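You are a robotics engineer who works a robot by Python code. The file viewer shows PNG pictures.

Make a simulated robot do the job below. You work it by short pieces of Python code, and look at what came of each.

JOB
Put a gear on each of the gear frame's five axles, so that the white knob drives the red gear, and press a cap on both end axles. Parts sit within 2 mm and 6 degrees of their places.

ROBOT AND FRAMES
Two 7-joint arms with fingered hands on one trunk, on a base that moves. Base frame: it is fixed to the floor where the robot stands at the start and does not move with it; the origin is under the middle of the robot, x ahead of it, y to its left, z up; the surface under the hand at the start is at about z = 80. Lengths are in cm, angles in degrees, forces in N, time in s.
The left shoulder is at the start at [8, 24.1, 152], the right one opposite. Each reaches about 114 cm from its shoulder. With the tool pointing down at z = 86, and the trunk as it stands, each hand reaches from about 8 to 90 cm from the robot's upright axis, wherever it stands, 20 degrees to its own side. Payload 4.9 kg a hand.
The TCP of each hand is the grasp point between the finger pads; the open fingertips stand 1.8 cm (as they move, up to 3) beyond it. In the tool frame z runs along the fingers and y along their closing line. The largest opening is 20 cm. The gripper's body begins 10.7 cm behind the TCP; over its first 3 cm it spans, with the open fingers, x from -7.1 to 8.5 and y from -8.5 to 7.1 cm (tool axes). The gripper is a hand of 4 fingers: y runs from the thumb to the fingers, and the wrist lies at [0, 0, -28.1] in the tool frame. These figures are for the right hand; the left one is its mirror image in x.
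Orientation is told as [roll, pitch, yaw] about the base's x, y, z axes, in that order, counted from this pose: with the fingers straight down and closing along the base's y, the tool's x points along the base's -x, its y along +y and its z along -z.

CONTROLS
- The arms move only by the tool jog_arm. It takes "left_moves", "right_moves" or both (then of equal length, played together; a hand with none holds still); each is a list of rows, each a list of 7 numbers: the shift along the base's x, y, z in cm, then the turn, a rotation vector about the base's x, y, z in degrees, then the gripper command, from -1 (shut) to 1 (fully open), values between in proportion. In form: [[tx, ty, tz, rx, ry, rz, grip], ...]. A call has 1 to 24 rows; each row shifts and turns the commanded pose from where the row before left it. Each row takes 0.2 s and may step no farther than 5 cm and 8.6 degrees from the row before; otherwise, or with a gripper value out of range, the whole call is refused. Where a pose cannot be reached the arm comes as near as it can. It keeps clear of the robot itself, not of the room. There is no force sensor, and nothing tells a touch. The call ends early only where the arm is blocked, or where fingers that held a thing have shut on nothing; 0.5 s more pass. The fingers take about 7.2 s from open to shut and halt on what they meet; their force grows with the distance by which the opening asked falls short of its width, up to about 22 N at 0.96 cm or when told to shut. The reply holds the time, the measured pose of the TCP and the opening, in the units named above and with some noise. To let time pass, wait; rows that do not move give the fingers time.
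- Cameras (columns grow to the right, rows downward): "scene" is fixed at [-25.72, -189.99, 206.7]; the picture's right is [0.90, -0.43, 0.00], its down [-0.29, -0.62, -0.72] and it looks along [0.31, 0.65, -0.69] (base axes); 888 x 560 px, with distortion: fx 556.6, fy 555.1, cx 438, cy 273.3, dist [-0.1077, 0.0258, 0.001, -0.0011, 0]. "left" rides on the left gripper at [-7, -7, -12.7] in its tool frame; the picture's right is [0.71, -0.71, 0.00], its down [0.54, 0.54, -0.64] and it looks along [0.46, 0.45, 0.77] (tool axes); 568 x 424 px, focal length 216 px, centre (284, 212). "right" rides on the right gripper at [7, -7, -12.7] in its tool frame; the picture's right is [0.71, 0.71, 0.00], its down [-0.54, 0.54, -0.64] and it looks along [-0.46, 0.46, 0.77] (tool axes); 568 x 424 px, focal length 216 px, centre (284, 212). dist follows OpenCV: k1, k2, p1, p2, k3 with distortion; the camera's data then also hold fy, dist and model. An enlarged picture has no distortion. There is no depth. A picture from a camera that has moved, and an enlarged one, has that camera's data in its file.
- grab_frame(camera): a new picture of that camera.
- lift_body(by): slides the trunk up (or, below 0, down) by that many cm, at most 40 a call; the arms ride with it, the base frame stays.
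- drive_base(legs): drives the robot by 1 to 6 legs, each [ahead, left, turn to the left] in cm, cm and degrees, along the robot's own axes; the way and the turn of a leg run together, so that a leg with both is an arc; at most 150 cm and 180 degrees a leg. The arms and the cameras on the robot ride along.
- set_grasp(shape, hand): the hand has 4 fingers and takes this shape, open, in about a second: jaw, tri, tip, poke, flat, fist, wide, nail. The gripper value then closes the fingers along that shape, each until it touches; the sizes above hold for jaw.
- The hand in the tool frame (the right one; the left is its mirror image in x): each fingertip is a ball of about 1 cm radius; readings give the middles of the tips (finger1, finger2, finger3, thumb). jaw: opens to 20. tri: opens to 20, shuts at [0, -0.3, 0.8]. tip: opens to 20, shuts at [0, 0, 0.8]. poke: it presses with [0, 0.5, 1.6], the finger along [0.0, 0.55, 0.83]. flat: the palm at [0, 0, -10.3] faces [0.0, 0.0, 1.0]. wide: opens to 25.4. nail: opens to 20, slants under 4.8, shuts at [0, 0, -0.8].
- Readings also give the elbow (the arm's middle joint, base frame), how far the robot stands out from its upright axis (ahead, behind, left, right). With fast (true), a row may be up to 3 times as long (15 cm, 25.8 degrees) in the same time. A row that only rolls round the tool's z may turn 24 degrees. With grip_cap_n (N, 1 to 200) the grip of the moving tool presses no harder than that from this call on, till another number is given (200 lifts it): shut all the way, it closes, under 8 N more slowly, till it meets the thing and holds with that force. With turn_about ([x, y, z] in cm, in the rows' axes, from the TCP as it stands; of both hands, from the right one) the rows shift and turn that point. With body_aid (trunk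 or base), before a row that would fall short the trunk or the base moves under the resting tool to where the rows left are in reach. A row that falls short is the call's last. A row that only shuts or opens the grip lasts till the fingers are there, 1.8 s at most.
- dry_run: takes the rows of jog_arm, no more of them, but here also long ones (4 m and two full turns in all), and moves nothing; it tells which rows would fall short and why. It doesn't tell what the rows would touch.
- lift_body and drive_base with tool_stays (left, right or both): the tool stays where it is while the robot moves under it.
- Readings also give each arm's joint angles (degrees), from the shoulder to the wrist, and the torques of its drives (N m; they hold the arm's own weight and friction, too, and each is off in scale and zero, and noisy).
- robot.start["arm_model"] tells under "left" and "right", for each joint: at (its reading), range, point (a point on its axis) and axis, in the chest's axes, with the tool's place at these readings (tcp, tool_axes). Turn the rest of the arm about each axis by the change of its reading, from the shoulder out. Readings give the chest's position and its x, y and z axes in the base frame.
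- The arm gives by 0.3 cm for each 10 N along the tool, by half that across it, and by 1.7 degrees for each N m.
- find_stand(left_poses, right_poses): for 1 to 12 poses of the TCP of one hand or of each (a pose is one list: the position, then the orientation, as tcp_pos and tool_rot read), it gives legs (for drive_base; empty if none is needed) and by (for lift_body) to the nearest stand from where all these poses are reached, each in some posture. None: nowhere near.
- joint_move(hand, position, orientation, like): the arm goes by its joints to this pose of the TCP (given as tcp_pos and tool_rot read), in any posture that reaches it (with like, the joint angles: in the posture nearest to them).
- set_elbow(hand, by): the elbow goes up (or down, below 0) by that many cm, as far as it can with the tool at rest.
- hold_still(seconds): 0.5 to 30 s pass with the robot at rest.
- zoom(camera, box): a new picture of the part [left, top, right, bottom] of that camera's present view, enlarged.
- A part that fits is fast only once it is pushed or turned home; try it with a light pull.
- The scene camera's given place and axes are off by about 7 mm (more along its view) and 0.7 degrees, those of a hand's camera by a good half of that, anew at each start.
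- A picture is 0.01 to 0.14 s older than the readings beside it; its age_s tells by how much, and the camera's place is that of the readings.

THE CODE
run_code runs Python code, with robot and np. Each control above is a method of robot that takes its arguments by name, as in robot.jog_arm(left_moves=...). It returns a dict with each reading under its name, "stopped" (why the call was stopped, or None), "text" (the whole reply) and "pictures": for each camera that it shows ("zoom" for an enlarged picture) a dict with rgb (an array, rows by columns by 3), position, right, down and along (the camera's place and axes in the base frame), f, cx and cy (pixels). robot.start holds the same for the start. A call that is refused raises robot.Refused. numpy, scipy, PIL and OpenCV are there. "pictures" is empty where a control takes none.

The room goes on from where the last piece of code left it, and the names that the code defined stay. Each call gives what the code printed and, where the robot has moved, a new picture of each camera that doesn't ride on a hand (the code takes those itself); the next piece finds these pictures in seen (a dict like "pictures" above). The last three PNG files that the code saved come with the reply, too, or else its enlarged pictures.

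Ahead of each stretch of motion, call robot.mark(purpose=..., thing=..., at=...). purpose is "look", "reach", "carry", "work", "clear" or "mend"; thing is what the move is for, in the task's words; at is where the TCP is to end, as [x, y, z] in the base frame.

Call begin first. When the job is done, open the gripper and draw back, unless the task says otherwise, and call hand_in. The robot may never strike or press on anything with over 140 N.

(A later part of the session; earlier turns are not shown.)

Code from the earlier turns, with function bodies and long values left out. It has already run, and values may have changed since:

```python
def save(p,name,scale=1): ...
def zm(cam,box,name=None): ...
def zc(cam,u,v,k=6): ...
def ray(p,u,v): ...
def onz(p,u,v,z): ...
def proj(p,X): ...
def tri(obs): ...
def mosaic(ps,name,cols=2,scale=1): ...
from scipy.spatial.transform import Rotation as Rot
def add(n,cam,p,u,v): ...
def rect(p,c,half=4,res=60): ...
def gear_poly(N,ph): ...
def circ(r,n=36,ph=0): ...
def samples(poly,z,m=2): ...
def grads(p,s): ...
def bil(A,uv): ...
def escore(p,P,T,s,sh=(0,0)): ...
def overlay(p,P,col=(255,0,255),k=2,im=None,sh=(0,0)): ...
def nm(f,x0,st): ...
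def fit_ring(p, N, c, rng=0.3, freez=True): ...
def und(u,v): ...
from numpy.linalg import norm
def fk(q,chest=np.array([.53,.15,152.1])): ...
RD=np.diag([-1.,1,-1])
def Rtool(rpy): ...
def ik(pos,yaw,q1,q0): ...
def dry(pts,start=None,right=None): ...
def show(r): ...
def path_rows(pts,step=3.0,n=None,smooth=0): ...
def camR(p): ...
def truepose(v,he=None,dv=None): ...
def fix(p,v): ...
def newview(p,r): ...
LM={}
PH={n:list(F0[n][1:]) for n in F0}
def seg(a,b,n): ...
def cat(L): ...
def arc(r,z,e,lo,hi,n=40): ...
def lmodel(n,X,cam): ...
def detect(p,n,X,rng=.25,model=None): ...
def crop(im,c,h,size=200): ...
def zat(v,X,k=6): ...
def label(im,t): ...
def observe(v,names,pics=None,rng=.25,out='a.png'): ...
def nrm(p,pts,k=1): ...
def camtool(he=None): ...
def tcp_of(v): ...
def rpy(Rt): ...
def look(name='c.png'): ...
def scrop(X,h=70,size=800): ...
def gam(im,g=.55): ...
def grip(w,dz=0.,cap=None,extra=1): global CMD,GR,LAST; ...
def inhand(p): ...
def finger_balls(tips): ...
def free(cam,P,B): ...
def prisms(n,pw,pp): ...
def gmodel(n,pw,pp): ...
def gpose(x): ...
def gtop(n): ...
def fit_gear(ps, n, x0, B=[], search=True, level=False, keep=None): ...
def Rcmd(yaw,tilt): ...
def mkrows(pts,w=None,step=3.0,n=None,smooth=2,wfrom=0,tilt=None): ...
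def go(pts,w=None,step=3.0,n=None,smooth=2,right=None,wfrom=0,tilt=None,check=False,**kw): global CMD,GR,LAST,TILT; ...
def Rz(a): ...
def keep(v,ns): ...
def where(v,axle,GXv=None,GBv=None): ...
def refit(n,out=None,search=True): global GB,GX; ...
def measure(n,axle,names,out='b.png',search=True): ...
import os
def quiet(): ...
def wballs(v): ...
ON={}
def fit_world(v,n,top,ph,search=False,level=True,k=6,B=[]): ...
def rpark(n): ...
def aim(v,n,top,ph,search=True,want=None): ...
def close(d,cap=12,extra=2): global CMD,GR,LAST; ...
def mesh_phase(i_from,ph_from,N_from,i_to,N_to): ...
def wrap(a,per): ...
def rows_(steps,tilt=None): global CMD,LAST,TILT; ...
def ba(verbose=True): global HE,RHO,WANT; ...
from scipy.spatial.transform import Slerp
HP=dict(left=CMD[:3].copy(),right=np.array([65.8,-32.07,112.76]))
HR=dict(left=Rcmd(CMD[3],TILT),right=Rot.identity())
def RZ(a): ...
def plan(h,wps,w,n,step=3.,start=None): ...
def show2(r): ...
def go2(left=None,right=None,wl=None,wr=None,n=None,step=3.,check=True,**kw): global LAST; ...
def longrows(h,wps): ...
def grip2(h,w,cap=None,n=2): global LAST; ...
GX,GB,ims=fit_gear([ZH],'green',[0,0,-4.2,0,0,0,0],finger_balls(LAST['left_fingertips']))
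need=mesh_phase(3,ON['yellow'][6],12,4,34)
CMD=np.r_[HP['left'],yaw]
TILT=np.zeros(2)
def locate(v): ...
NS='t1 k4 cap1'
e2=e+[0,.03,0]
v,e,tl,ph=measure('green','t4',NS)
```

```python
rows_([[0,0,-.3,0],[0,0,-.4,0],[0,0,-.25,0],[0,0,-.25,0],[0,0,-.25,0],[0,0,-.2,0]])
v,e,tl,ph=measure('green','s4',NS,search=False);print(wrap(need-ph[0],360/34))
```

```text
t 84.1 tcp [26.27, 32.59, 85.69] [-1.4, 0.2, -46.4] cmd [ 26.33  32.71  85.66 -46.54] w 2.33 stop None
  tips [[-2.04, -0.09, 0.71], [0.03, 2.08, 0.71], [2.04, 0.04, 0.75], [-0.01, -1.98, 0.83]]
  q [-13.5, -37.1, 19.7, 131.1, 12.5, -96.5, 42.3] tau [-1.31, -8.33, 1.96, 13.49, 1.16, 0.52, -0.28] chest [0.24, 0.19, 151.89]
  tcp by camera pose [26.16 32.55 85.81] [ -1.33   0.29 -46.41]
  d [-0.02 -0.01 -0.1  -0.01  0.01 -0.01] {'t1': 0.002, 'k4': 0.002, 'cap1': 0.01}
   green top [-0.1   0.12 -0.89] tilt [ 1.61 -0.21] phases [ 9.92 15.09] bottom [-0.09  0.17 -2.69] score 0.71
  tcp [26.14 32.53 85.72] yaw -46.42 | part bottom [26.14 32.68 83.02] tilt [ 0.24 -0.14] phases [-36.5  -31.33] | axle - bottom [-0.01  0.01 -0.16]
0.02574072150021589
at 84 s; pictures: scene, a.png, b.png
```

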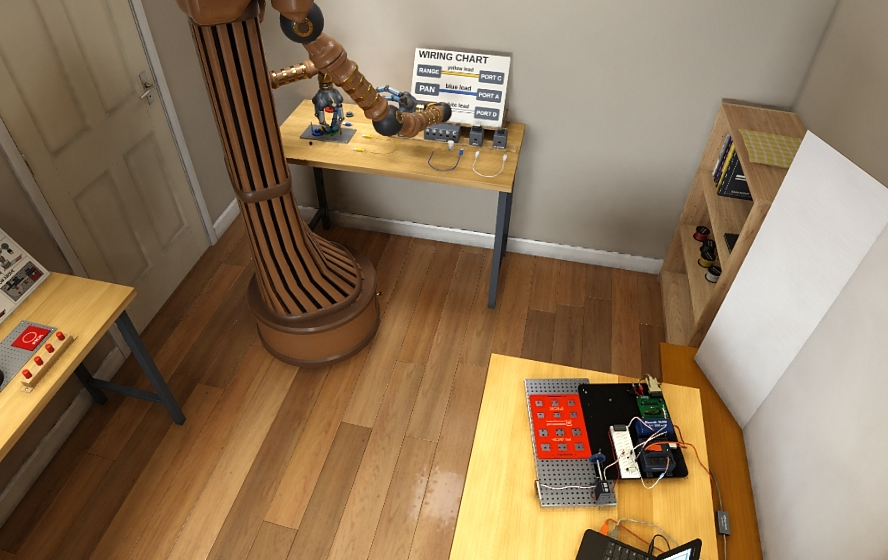

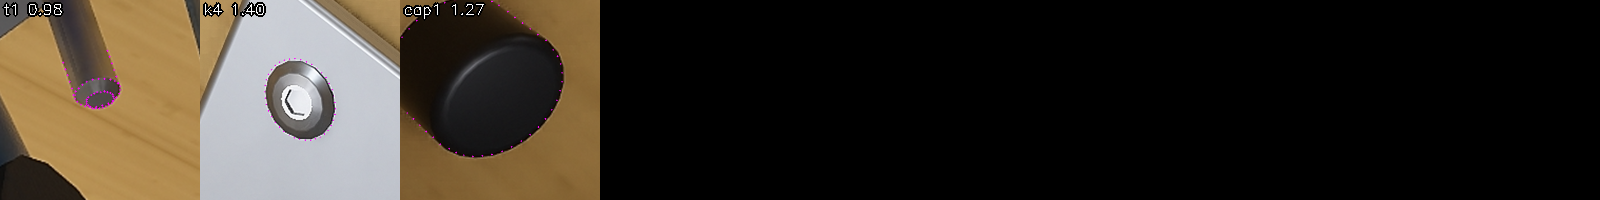

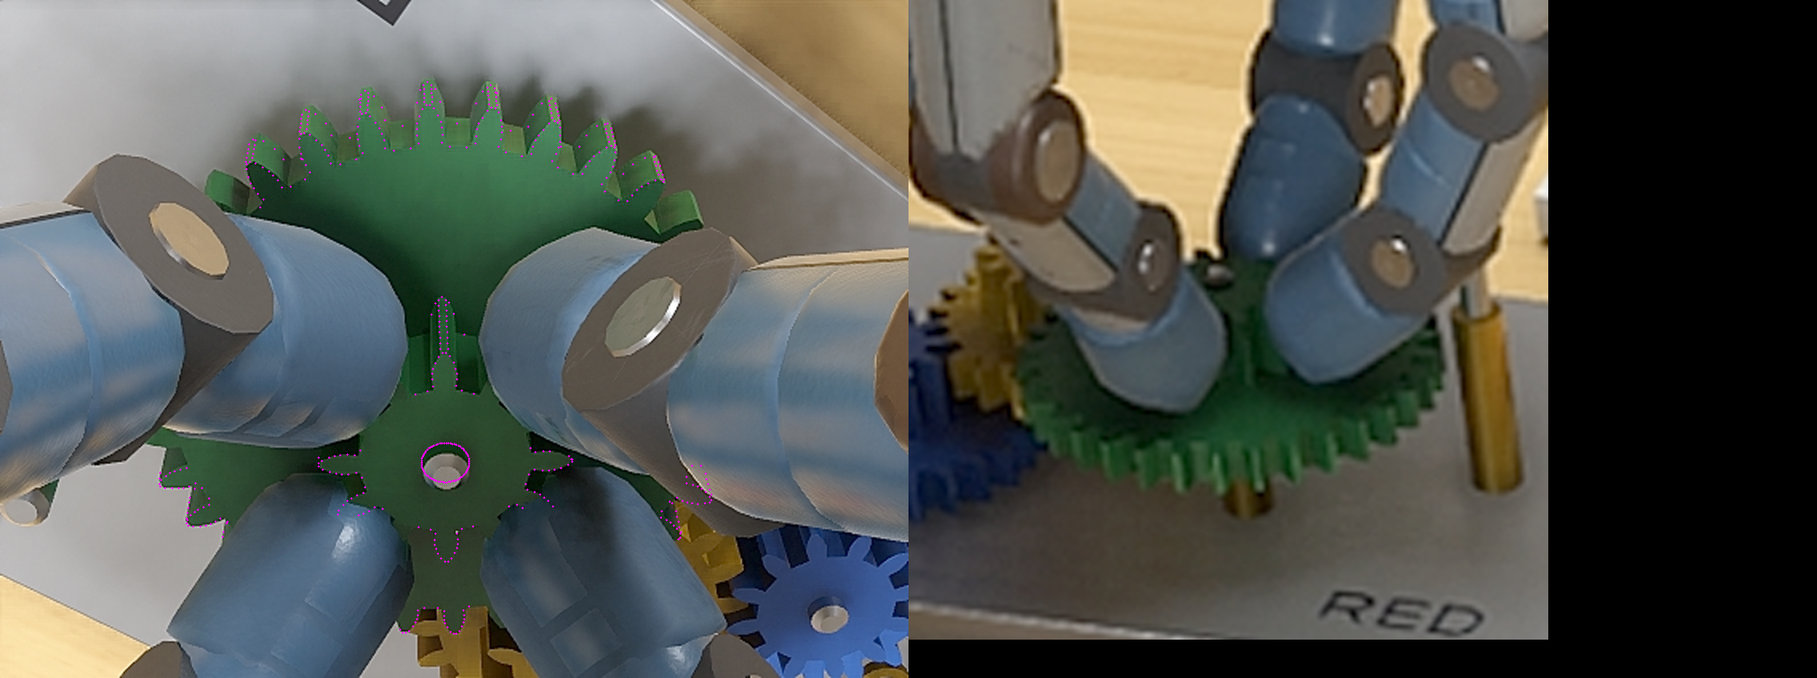

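```python
robot.mark(purpose='clear',thing='green gear',at=[26.5,33.2,90.2])
r=grip(3.1)
r=go([CMD+[0,0,3.5,0],[26.5,33.3,90.2,-47]],tilt=[0,0],step=2)
v=look('c.png');observe(v,'t1 t2 t3 t4 t5 s5 k2 k3 k4 cap1 red'.split(),rng=.25)
```

```text
t 85.1 tcp [26.12, 32.5, 85.67] [-1.4, 0.1, -46.5] cmd [ 26.33  32.71  85.66 -46.54] w 2.95 stop None
  tips [[-2.33, 0.03, 0.67], [-0.01, 2.32, 0.83], [2.29, -0.03, 0.74], [-0.05, -2.42, 0.73]]
  q [-13.5, -37.1, 19.7, 131.1, 12.6, -96.4, 42.3] tau [-0.93, -9.3, 3.33, 13.0, 0.43, 0.21, -0.3] chest [0.25, 0.14, 151.89]
t 86.3 tcp [26.52, 33.06, 90.16] [-0.1, 0.0, -47.0] cmd [ 26.5  33.3  90.2 -47. ] w 3.2 stop None
  tips [[-2.52, -0.03, 0.7], [-0.01, 2.55, 0.75], [2.47, 0.01, 0.82], [0.04, -2.52, 0.83]]
  q [-13.1, -37.2, 21.4, 137.1, 13.0, -101.7, 41.4] tau [-1.23, -9.06, 3.83, 13.56, 0.09, 0.05, -0.3] chest [0.25, 0.15, 151.89]
  tcp by camera pose [26.26 33.22 90.21] [ -0.14   0.12 -47.03]
at 86 s; pictures: scene, c.png, a.png
```

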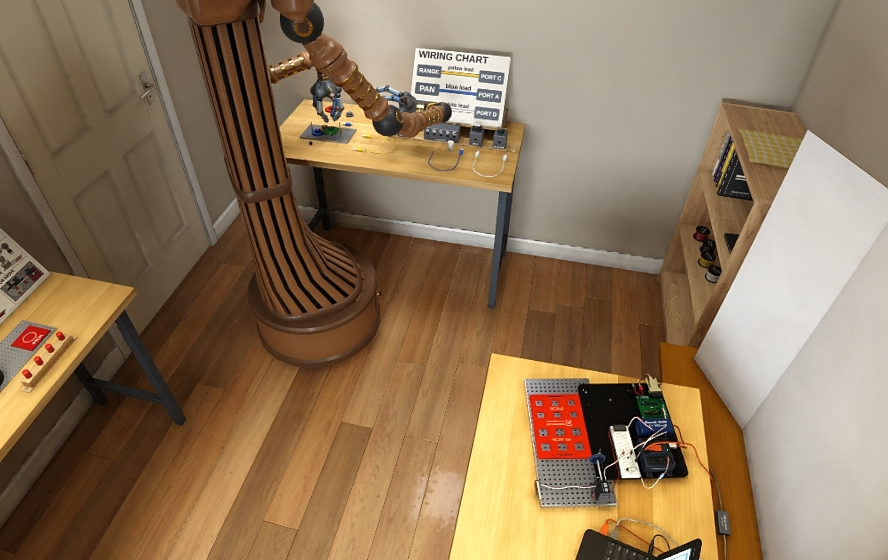

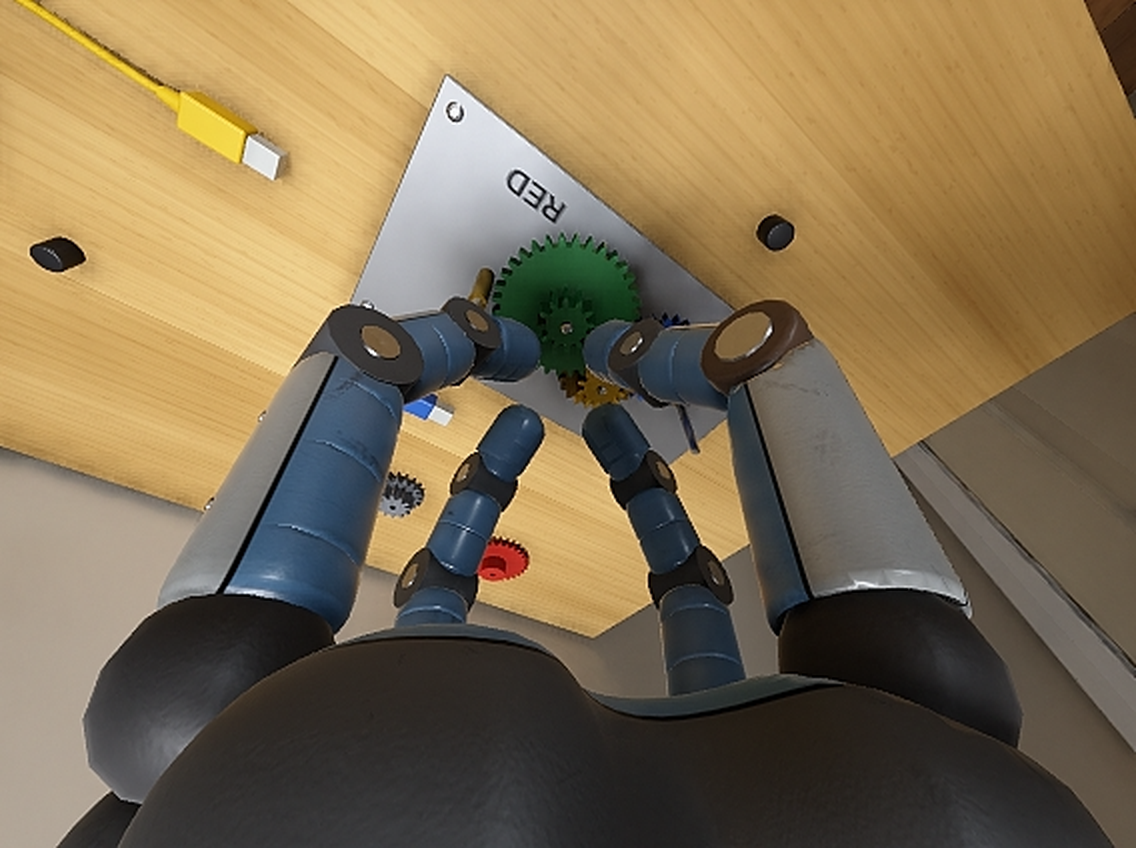

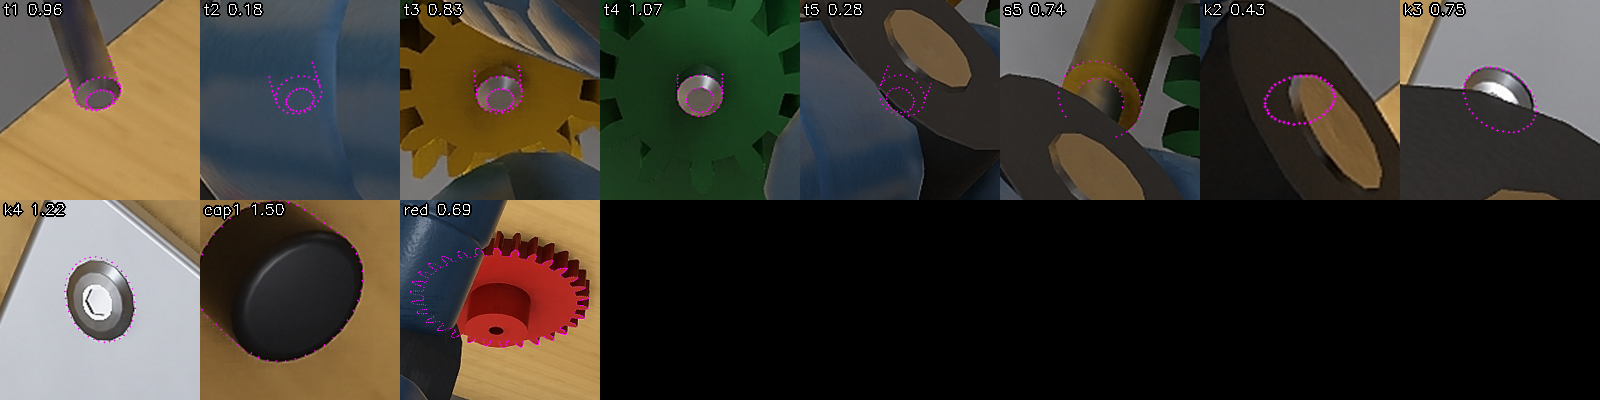

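```python
keep(v,'t1 t3 t4 k4 cap1 red');locate(v)
x,b,ims=fit_world(v,'green',LM['s4']+[0,0,1.8],[-36.5,-31.3],k=5);ON['green']=x;print(b-LM['s4'])
assert abs((b-LM['s4'])[2])<.15
mosaic([ims[0],gam(scrop(LM['t4'],90),.7)],'a.png',2,.7)
need=mesh_phase(4,ON['green'][6],12,5,30);print(need,PH['red'])
RPARK=np.array([62.,-30,110])
def rpark(n):
    Rm=Slerp([0,1],Rot.concatenate([HR['right'],RZ(-20)]))([.5])[0]
    return plan('right',[(np.array([51,-5,104.]),Rm),(RPARK,RZ(-20))],None,n)
robot.mark(purpose='reach',thing='red gear',at=[33.7,58.4,82.7])
r=go([[29,42,90.2,-49],[33.3,56.5,87.2,-53],[33.75,58.3,85.6,-53]],w=2.9,n=20,right=rpark,check=True)
HP['right']=RPARK;HR['right']=RZ(-20)
v=look('b.png')
WANT=np.array([-.08,.15,-.93])
x,d,dy,im=aim(v,'red',LM['red']+[0,0,1.2],[0.2,0])
```

```text
d [ 0.04 -0.11  0.   -0.04  0.02  0.04] {'t1': 0.001, 't3': 0.001, 't4': 0.002, 'k4': 0.002, 'cap1': 0.01, 'red': 0.018}
   green top [26.13 32.69 84.76] tilt [0. 0.] phases [-35.87 -30.56] bottom [26.13 32.69 82.96] score 0.74
[ 0.   -0.01  0.09]
0.32722173273666044 [np.float64(11.836191981000802)]
t 91.5 tcp [33.79, 57.92, 85.5] [0.0, 0.0, -53.0] cmd [ 33.75  58.3   85.6  -53.  ] w 2.87 stop None
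  tips [[-2.33, 0.0, 0.74], [0.03, 2.41, 0.73], [2.43, -0.05, 0.76], [0.05, -2.45, 0.78]]
  q [-29.9, -14.8, 70.7, 108.2, 14.4, -102.7, 0.1] tau [-0.91, -6.56, 4.08, 13.56, 0.1, 0.14, -0.25] chest [0.33, -0.0, 151.89]
  tcp by camera pose [33.64 58.11 85.54] [ -0.01   0.02 -52.96]
   red top [33.7  58.42 81.8 ] tilt [0. 0.] phases [-0.06 30.55] bottom [33.7  58.42 79.99] score 0.75
  in hand [-0.21  0.24 -3.74] move [-0.01  0.16 -2.81] turn 8.5
at 91 s; pictures: scene, a.png, b.png
```

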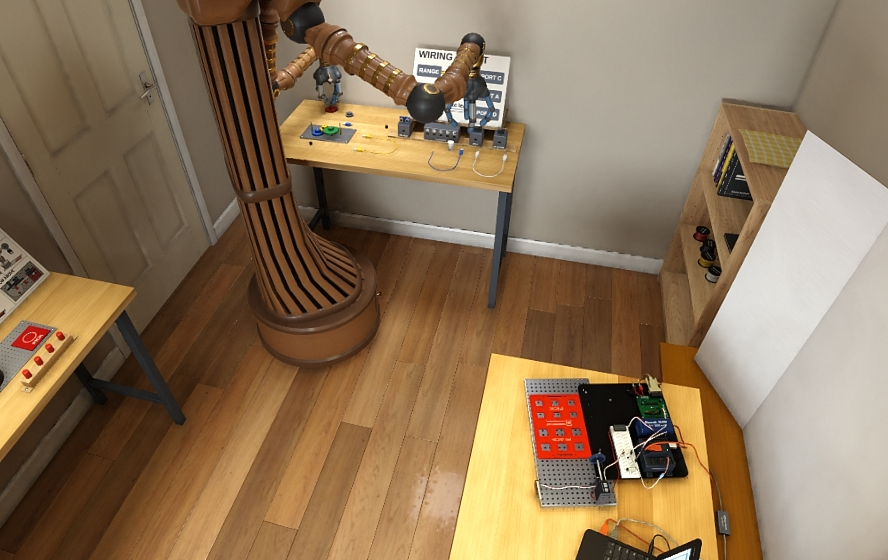

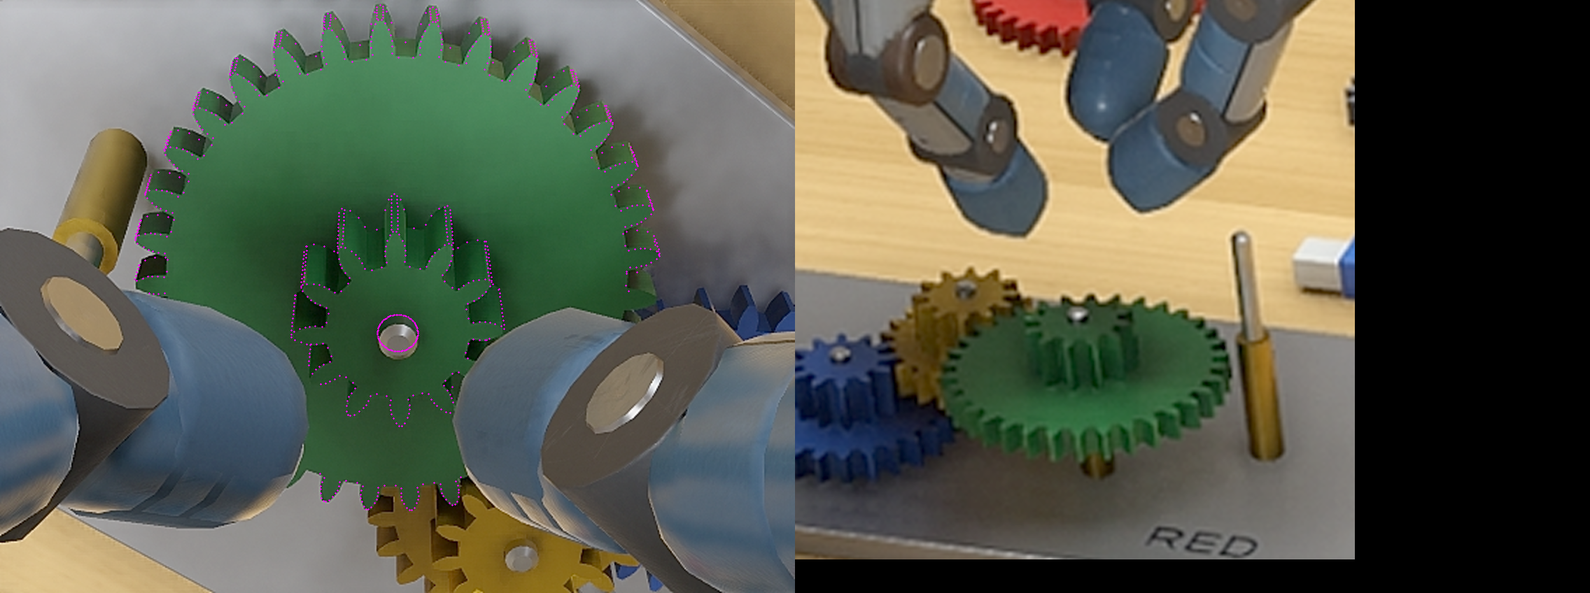

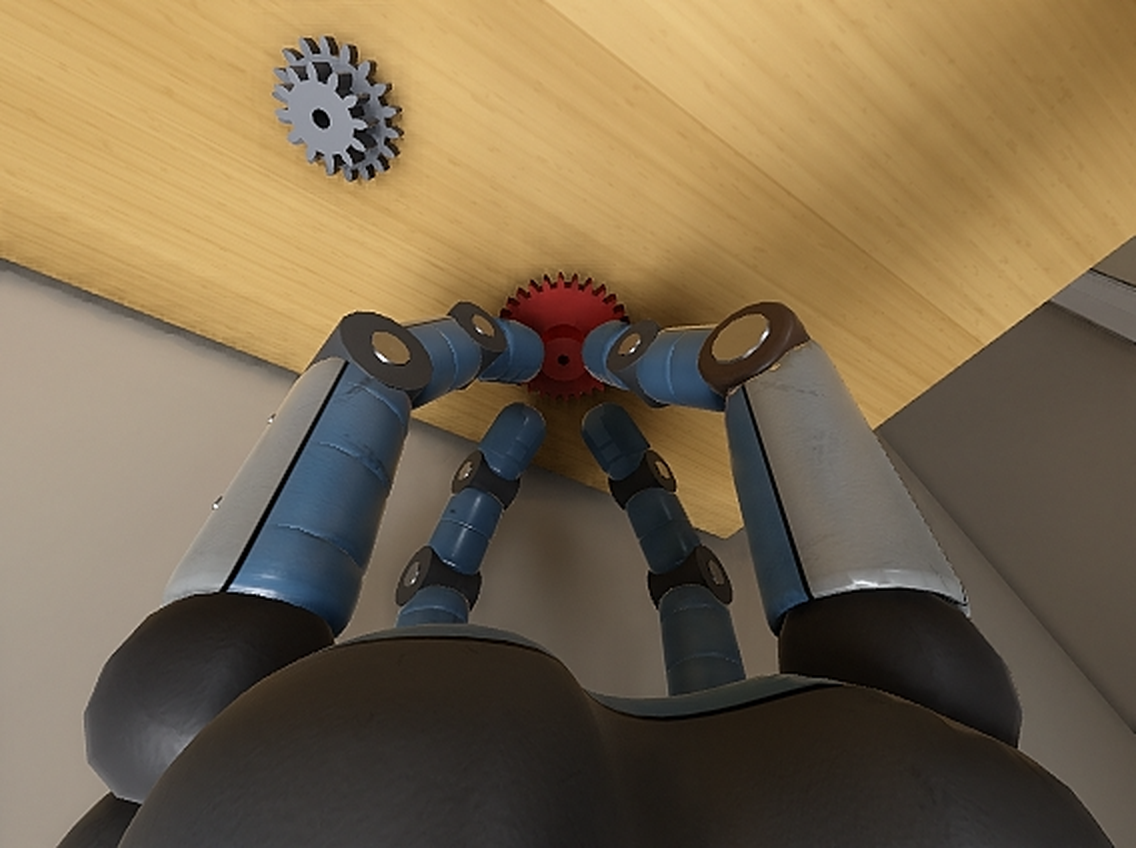

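```python
r=go([CMD+[d[0]*.8,d[1]*.8,d[2]*.4,0],CMD+[d[0]*.8,d[1]*.8,d[2],0]],step=1.,smooth=0)
v=look(None);x,d,dy,im=aim(v,'red',x[:3],x[5:])
mosaic([im,gam(scrop(x[:3]),.7)],'a.png',2,.7)
```

```text
t 92.6 tcp [33.84, 58.33, 82.76] [0.0, 0.0, -53.0] cmd [ 33.74  58.43  82.79 -53.  ] w 2.87 stop None
  tips [[-2.33, 0.0, 0.74], [0.03, 2.41, 0.73], [2.43, -0.05, 0.76], [0.05, -2.45, 0.78]]
  q [-29.6, -14.7, 69.9, 104.6, 14.1, -99.0, -0.3] tau [-0.64, -6.63, 4.17, 13.86, 0.29, 0.24, -0.22] chest [0.33, 0.01, 151.89]
  tcp by camera pose [33.82 58.39 82.75] [ -0.03  -0.02 -52.99]
   red top [33.81 58.39 81.8 ] tilt [0. 0.] phases [-0.05 30.05] bottom [33.81 58.39 80.  ] score 0.85
  in hand [-0.    0.   -0.95] move [-0.07 -0.15 -0.02] turn 8.0
at 93 s; pictures: scene, a.png
```

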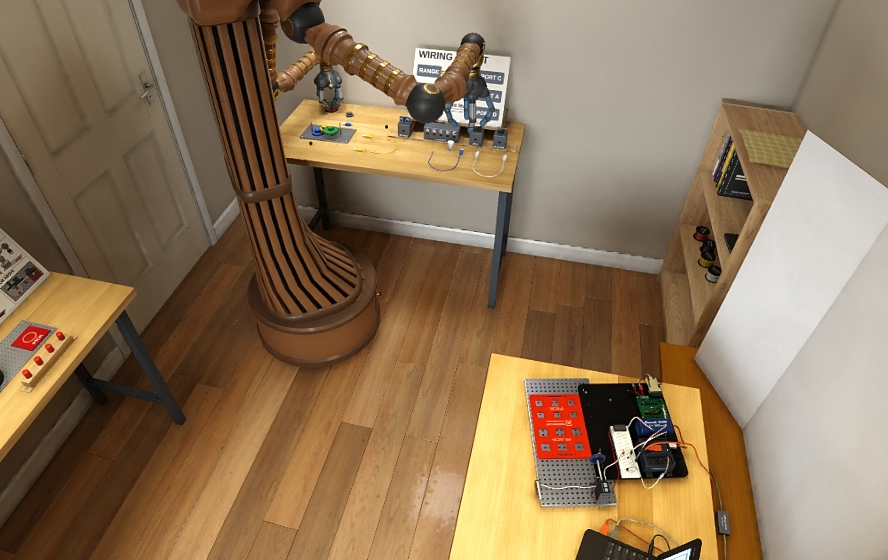

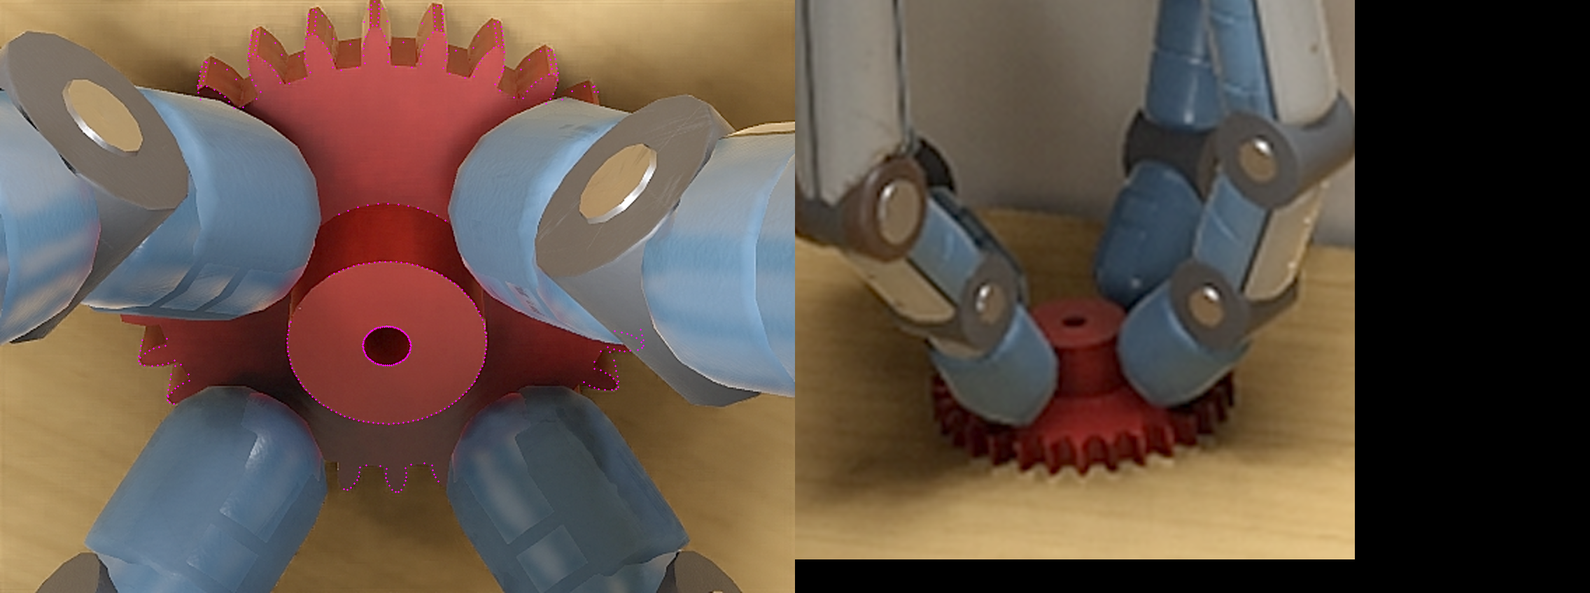

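```python
close(np.array([-.03,-.07,-.13]))
GX=np.array([-.08,.1,-.88,0,0,5,0]);im=refit('red')
mosaic([im,gam(scrop(x[:3]),.7)],'a.png',2,.6)
```

```text
t 94.1 tcp [33.67, 58.18, 82.58] [0.0, 0.0, -53.0] cmd [ 33.71  58.36  82.66 -53.  ] w 1.75 stop None
  tips [[-1.59, -0.02, 0.81], [0.02, 1.71, 0.74], [1.78, 0.03, 0.69], [0.07, -1.68, 0.7]]
  q [-29.1, -15.0, 69.2, 104.7, 14.3, -98.8, -0.1] tau [-0.73, -6.43, 4.18, 13.58, 0.22, 0.22, -0.25] chest [0.33, 0.01, 151.89]
   red top [-0.14  0.15 -0.86] tilt [-0.22  0.11] phases [ 1.3  28.85] bottom [-0.15  0.15 -2.66] score 0.68
at 94 s; pictures: scene, a.png
```

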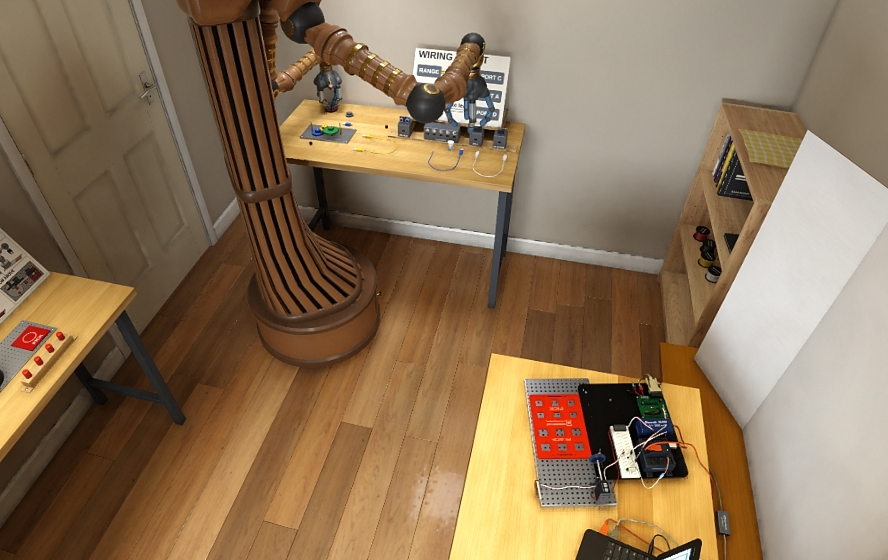

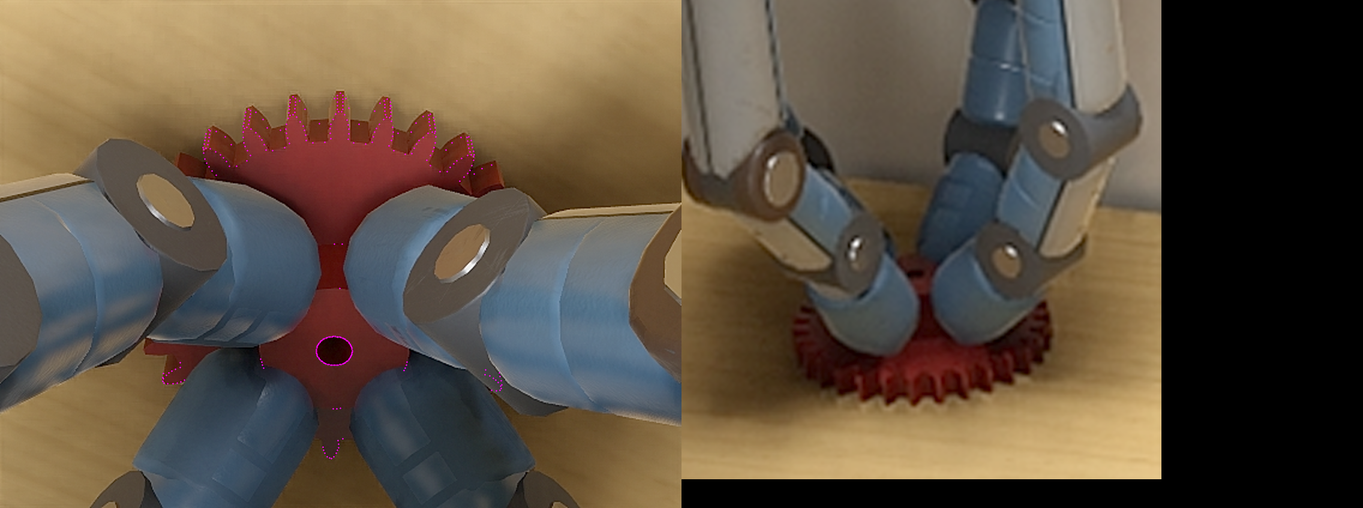

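```python
robot.mark(purpose='carry',thing='red gear',at=[30.3,31.6,86.5])
r=go([CMD+[0,0,1.2,0],[33.1,53,84.6,-52]],step=.8)
im=refit('red');mosaic([im],'a.png',1,.5)
```

```text
t 96.6 tcp [33.13, 52.75, 84.56] [-0.2, 0.1, -51.9] cmd [ 33.1  53.   84.6 -52. ] w 1.75 stop None
  tips [[-1.59, -0.02, 0.81], [0.02, 1.71, 0.74], [1.78, 0.03, 0.69], [0.07, -1.68, 0.7]]
  q [-22.5, -20.4, 55.3, 112.7, 16.9, -100.4, 10.1] tau [-1.23, -4.57, 5.12, 13.18, 0.24, -0.02, -0.3] chest [0.3, -0.02, 151.89]
   red top [-0.14  0.16 -0.86] tilt [-0.24  0.39] phases [ 1.31 28.86] bottom [-0.15  0.15 -2.66] score 0.74
at 97 s; pictures: scene, a.png
```

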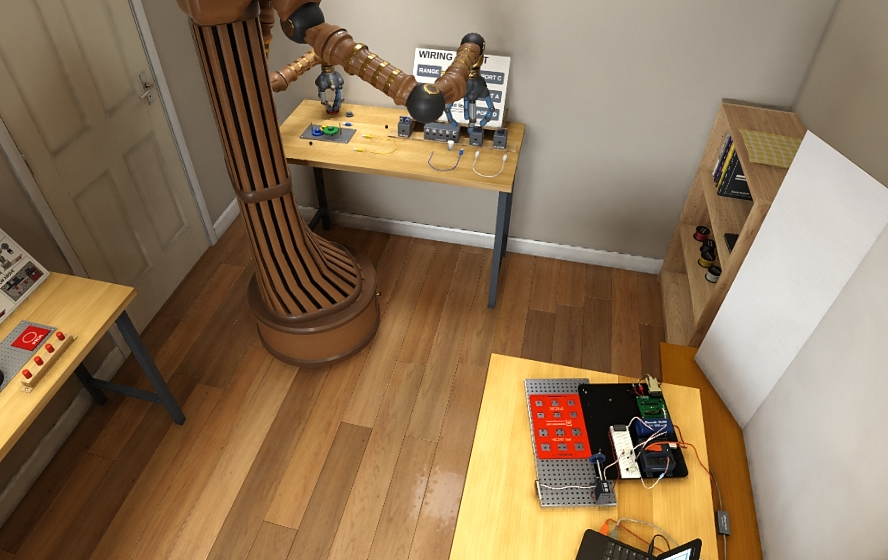

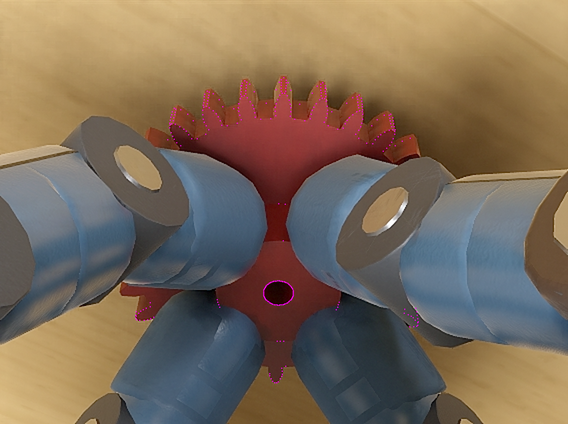

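```python
yaw=-52+wrap(need-GX[5]+52,12)
tg=LM['t5']-Rz(yaw)@GB+[.1,.2,.75];tl=-(Rz(yaw)@np.r_[GX[3:5],0])[:2];print(yaw,tg)
r=go([[31.4,41,90,-50.5],[tg[0]+.1,tg[1]+1.5,90.5,yaw],[*tg,yaw]],tilt=tl,check=True,step=1.7)
v=look('c.png');observe(v,'t1 t2 t3 t4 k1 k2 k3 k4 cap1 grey'.split(),rng=.3);im=refit('red')
```

```text
-48.98047264497991 [30.34 31.74 90.11]
t 101.0 tcp [30.42, 31.63, 89.95] [0.0, -0.3, -49.3] cmd [ 30.34  31.74  90.11 -48.98] w 1.68 stop None
  tips [[-1.59, -0.02, 0.81], [0.02, 1.84, 0.8], [1.84, 0.02, 0.75], [0.07, -1.68, 0.7]]
  q [-17.5, -32.0, 22.4, 134.2, 12.2, -103.5, 42.0] tau [-0.89, -5.84, 3.66, 13.74, 0.26, 0.24, -0.28] chest [0.39, -0.08, 151.79]
  tcp by camera pose [30.36 31.75 89.98] [  0.2   -0.34 -49.17]
   red top [-0.14  0.18 -0.89] tilt [-0.96  0.85] phases [ 1.66 30.39] bottom [-0.16  0.15 -2.69] score 0.88
at 101 s; pictures: scene, c.png, a.png
```

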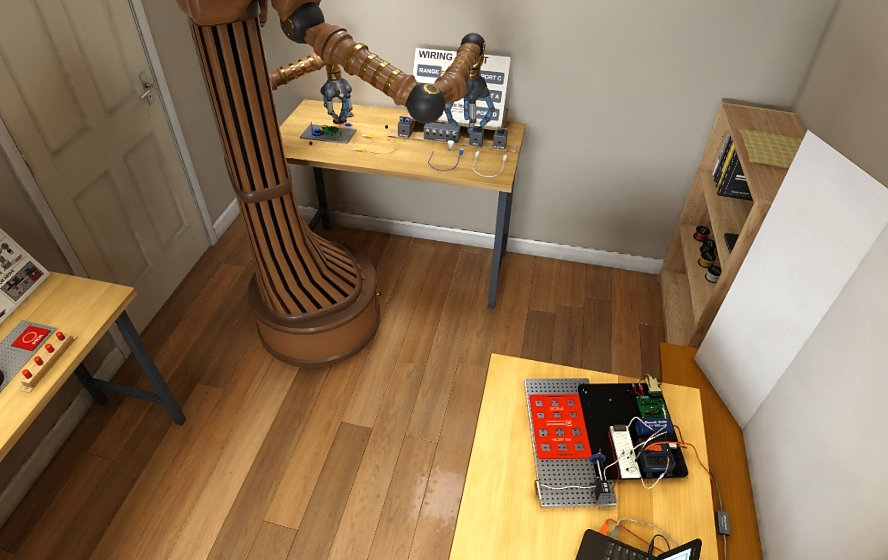

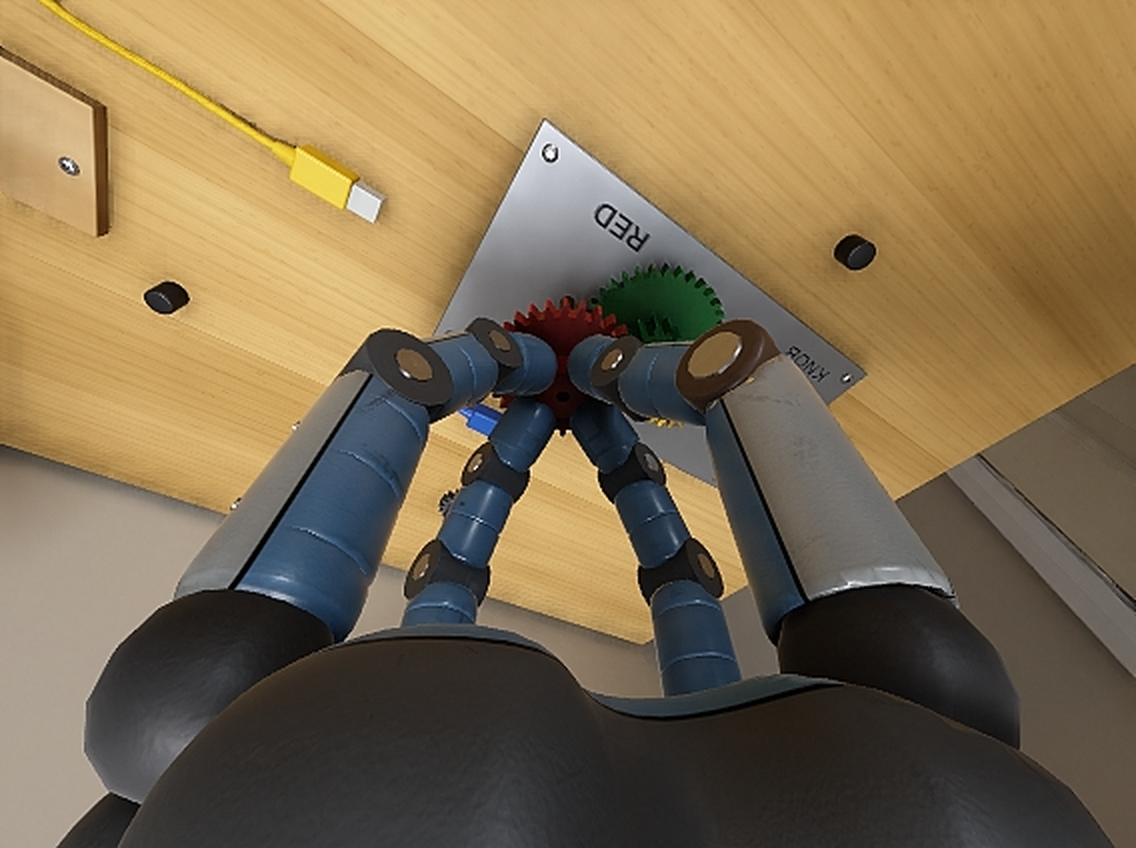

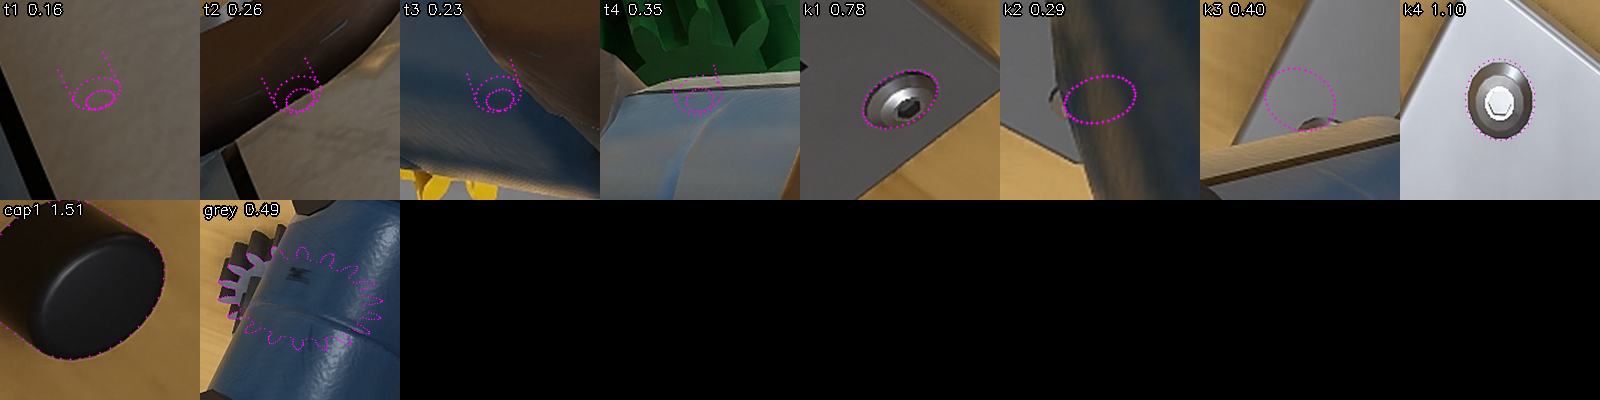

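```python
NS='k1 k4 cap1'
keep(v,NS);locate(v);e,tl,ph=where(v,'t5')
def green_check(v):
    t,Rt=tcp_of(v);B=[(t+Rt@RD@GB+[0,0,.3]+np.r_[q,0],.9) for q in circ(2.5,20)]
    x,b,ims=fit_world(v,'green',ON['green'][:3],ON['green'][5:],B=B);print('  green seen - expected',x[:3]-ON['green'][:3]);return x[:3]-ON['green'][:3]
g=green_check(v)
assert norm(g[:2])<.08
rows_([[e[0]*.7,e[1]*.7,-.15,wrap(need-ph[0],12)],[0,0,e[2]+.38,0]],tilt=TILT-tl*.8)
v,e,tl,ph=measure('red','t5',NS);g=green_check(v);os.remove('a.png');print(wrap(need-ph[0],12))
```

```text
d [-0.01 -0.2   0.01 -0.01  0.   -0.02] {'k1': 0.003, 'k4': 0.007, 'cap1': 0.012}
  tcp [30.35 31.55 89.99] yaw -49.19 | part bottom [30.37 31.76 87.3 ] tilt [-0.12  0.92] phases [-47.54 -18.81] | axle - bottom [-0.12 -0.   -0.61]
   green top [26.12 32.7  84.75] tilt [0. 0.] phases [-35.81 -30.83] bottom [26.12 32.7  82.94] score 0.59
  green seen - expected [-0.02  0.02 -0.01]
t 101.8 tcp [30.24, 31.8, 89.61] [0.6, -0.8, -49.3] cmd [ 30.26  31.74  89.73 -49.12] w 1.68 stop None
  tips [[-1.59, -0.02, 0.81], [0.02, 1.84, 0.8], [1.84, 0.02, 0.75], [0.07, -1.68, 0.7]]
  q [-17.2, -32.9, 22.1, 134.2, 12.3, -101.8, 41.9] tau [-0.95, -6.11, 3.7, 13.68, 0.24, 0.17, -0.27] chest [0.39, -0.07, 151.79]
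  tcp by camera pose [30.26 31.68 89.6 ] [  0.65  -0.83 -49.24]
  d [-0.04  0.02 -0.03 -0.02 -0.01  0.01] {'k1': 0.015, 'k4': 0.005, 'cap1': 0.03}
   red top [-0.14  0.18 -0.89] tilt [-1.    0.92] phases [ 1.65 30.11] bottom [-0.17  0.15 -2.69] score 0.89
  tcp [30.22 31.7  89.57] yaw -49.23 | part bottom [30.27 31.91 86.88] tilt [-0.18  0.32] phases [-47.58 -19.12] | axle - bottom [-0.01 -0.15 -0.19]
   green top [26.12 32.71 84.68] tilt [0. 0.] phases [-35.8  -30.48] bottom [26.12 32.71 82.88] score 0.55
  green seen - expected [-0.01  0.02 -0.08]
-0.08787397699587274
at 102 s; pictures: scene, b.png
```

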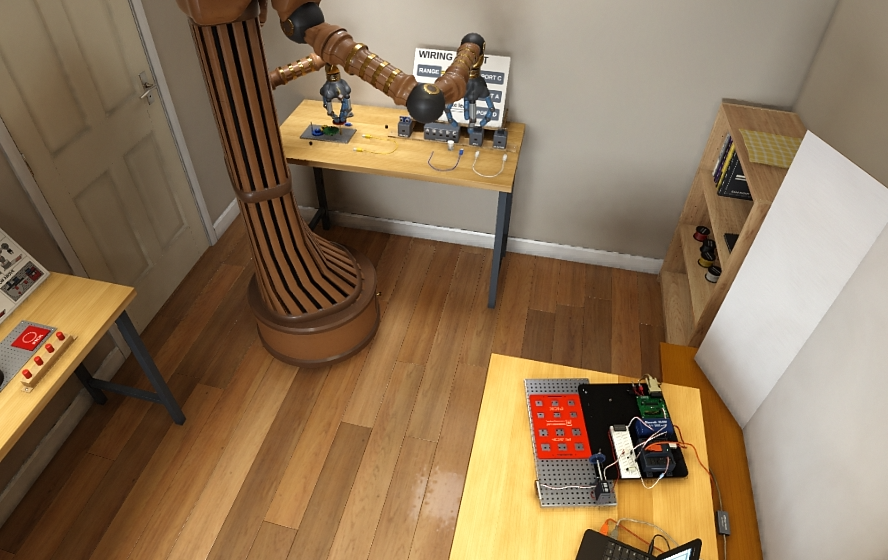

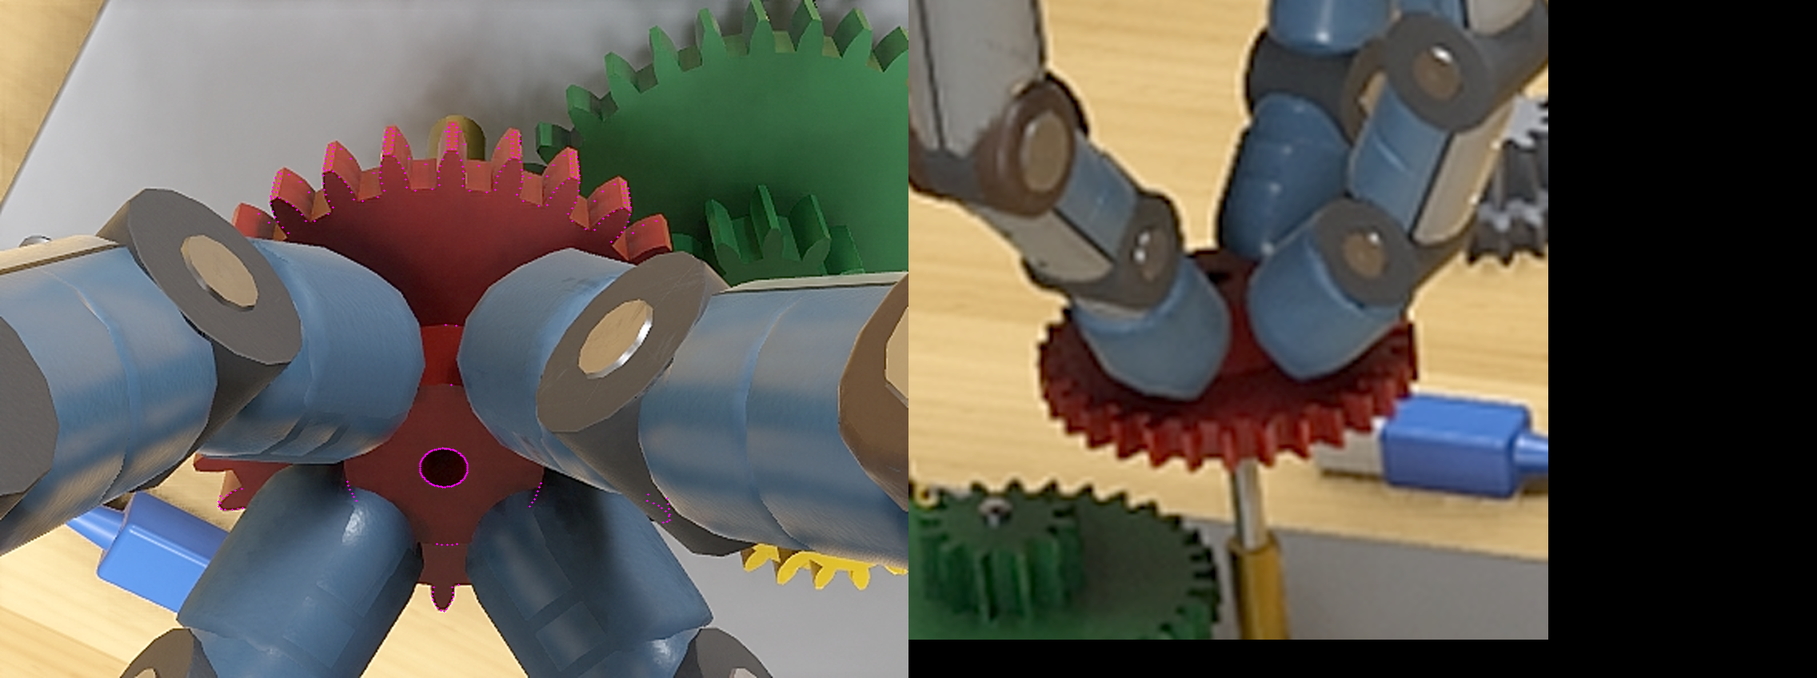

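```python
rows_([[0,-.07,-.08,0]])
v,e,tl,ph=measure('red','t5',NS)
e2=e+[0,.02,0]
if norm(e2[:2])<.07:
    rows_([[e2[0]*.6,e2[1]*.6,-.1,0],[0,0,-.17,0],[0,0,-.2,0]])
    v,e,tl,ph=measure('red','t5',NS)
quiet();save({'rgb':gam(scrop(LM['t5'],size=400),.7)},'a.png');print(wrap(need-ph[0],12))
```

```text
t 102.2 tcp [30.28, 31.63, 89.55] [0.6, -0.8, -49.3] cmd [ 30.26  31.67  89.65 -49.12] w 1.68 stop None
  tips [[-1.59, -0.02, 0.81], [0.02, 1.84, 0.8], [1.84, 0.02, 0.75], [0.07, -1.68, 0.7]]
  q [-17.2, -32.9, 21.9, 134.2, 12.2, -101.7, 42.1] tau [-1.1, -7.1, 3.26, 13.65, 0.2, 0.26, -0.26] chest [0.38, -0.08, 151.79]
  tcp by camera pose [30.1  31.53 89.61] [  0.78  -0.8  -49.3 ]
  d [ 0.07  0.03 -0.04 -0.02 -0.02  0.01] {'k1': 0.014, 'k4': 0.007, 'cap1': 0.03}
   red top [-0.14  0.18 -0.89] tilt [-1.01  0.91] phases [ 1.65 29.47] bottom [-0.16  0.15 -2.69] score 0.89
  tcp [30.18 31.56 89.57] yaw -49.28 | part bottom [30.23 31.78 86.88] tilt [-0.08  0.23] phases [-47.63 -19.81] | axle - bottom [ 0.02 -0.02 -0.19]
t 103.1 tcp [30.29, 31.55, 89.26] [0.9, -0.9, -49.4] cmd [ 30.27  31.67  89.18 -49.12] w 1.69 stop None
  tips [[-1.59, -0.02, 0.81], [0.02, 1.84, 0.8], [1.84, 0.02, 0.75], [0.07, -1.68, 0.7]]
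  q [-17.2, -33.1, 21.6, 133.9, 12.0, -101.1, 42.2] tau [-1.11, -9.45, 2.41, 11.66, 0.58, -0.46, -0.25] chest [0.39, -0.08, 151.8]
  tcp by camera pose [30.17 31.64 89.34] [  0.82  -0.87 -49.21]
  d [-0.03 -0.12 -0.02 -0.01  0.    0.  ] {'k1': 0.003, 'k4': 0.002, 'cap1': 0.006}
   red top [-0.14  0.19 -0.88] tilt [-0.88  0.9 ] phases [ 1.65 29.61] bottom [-0.16  0.16 -2.68] score 0.89
  tcp [30.14 31.52 89.32] yaw -49.21 | part bottom [30.21 31.75 86.64] tilt [-0.02  0.07] phases [-47.56 -19.61] | axle - bottom [0.05 0.01 0.05]
-0.11088776155138191
at 103 s; pictures: scene, a.png
```

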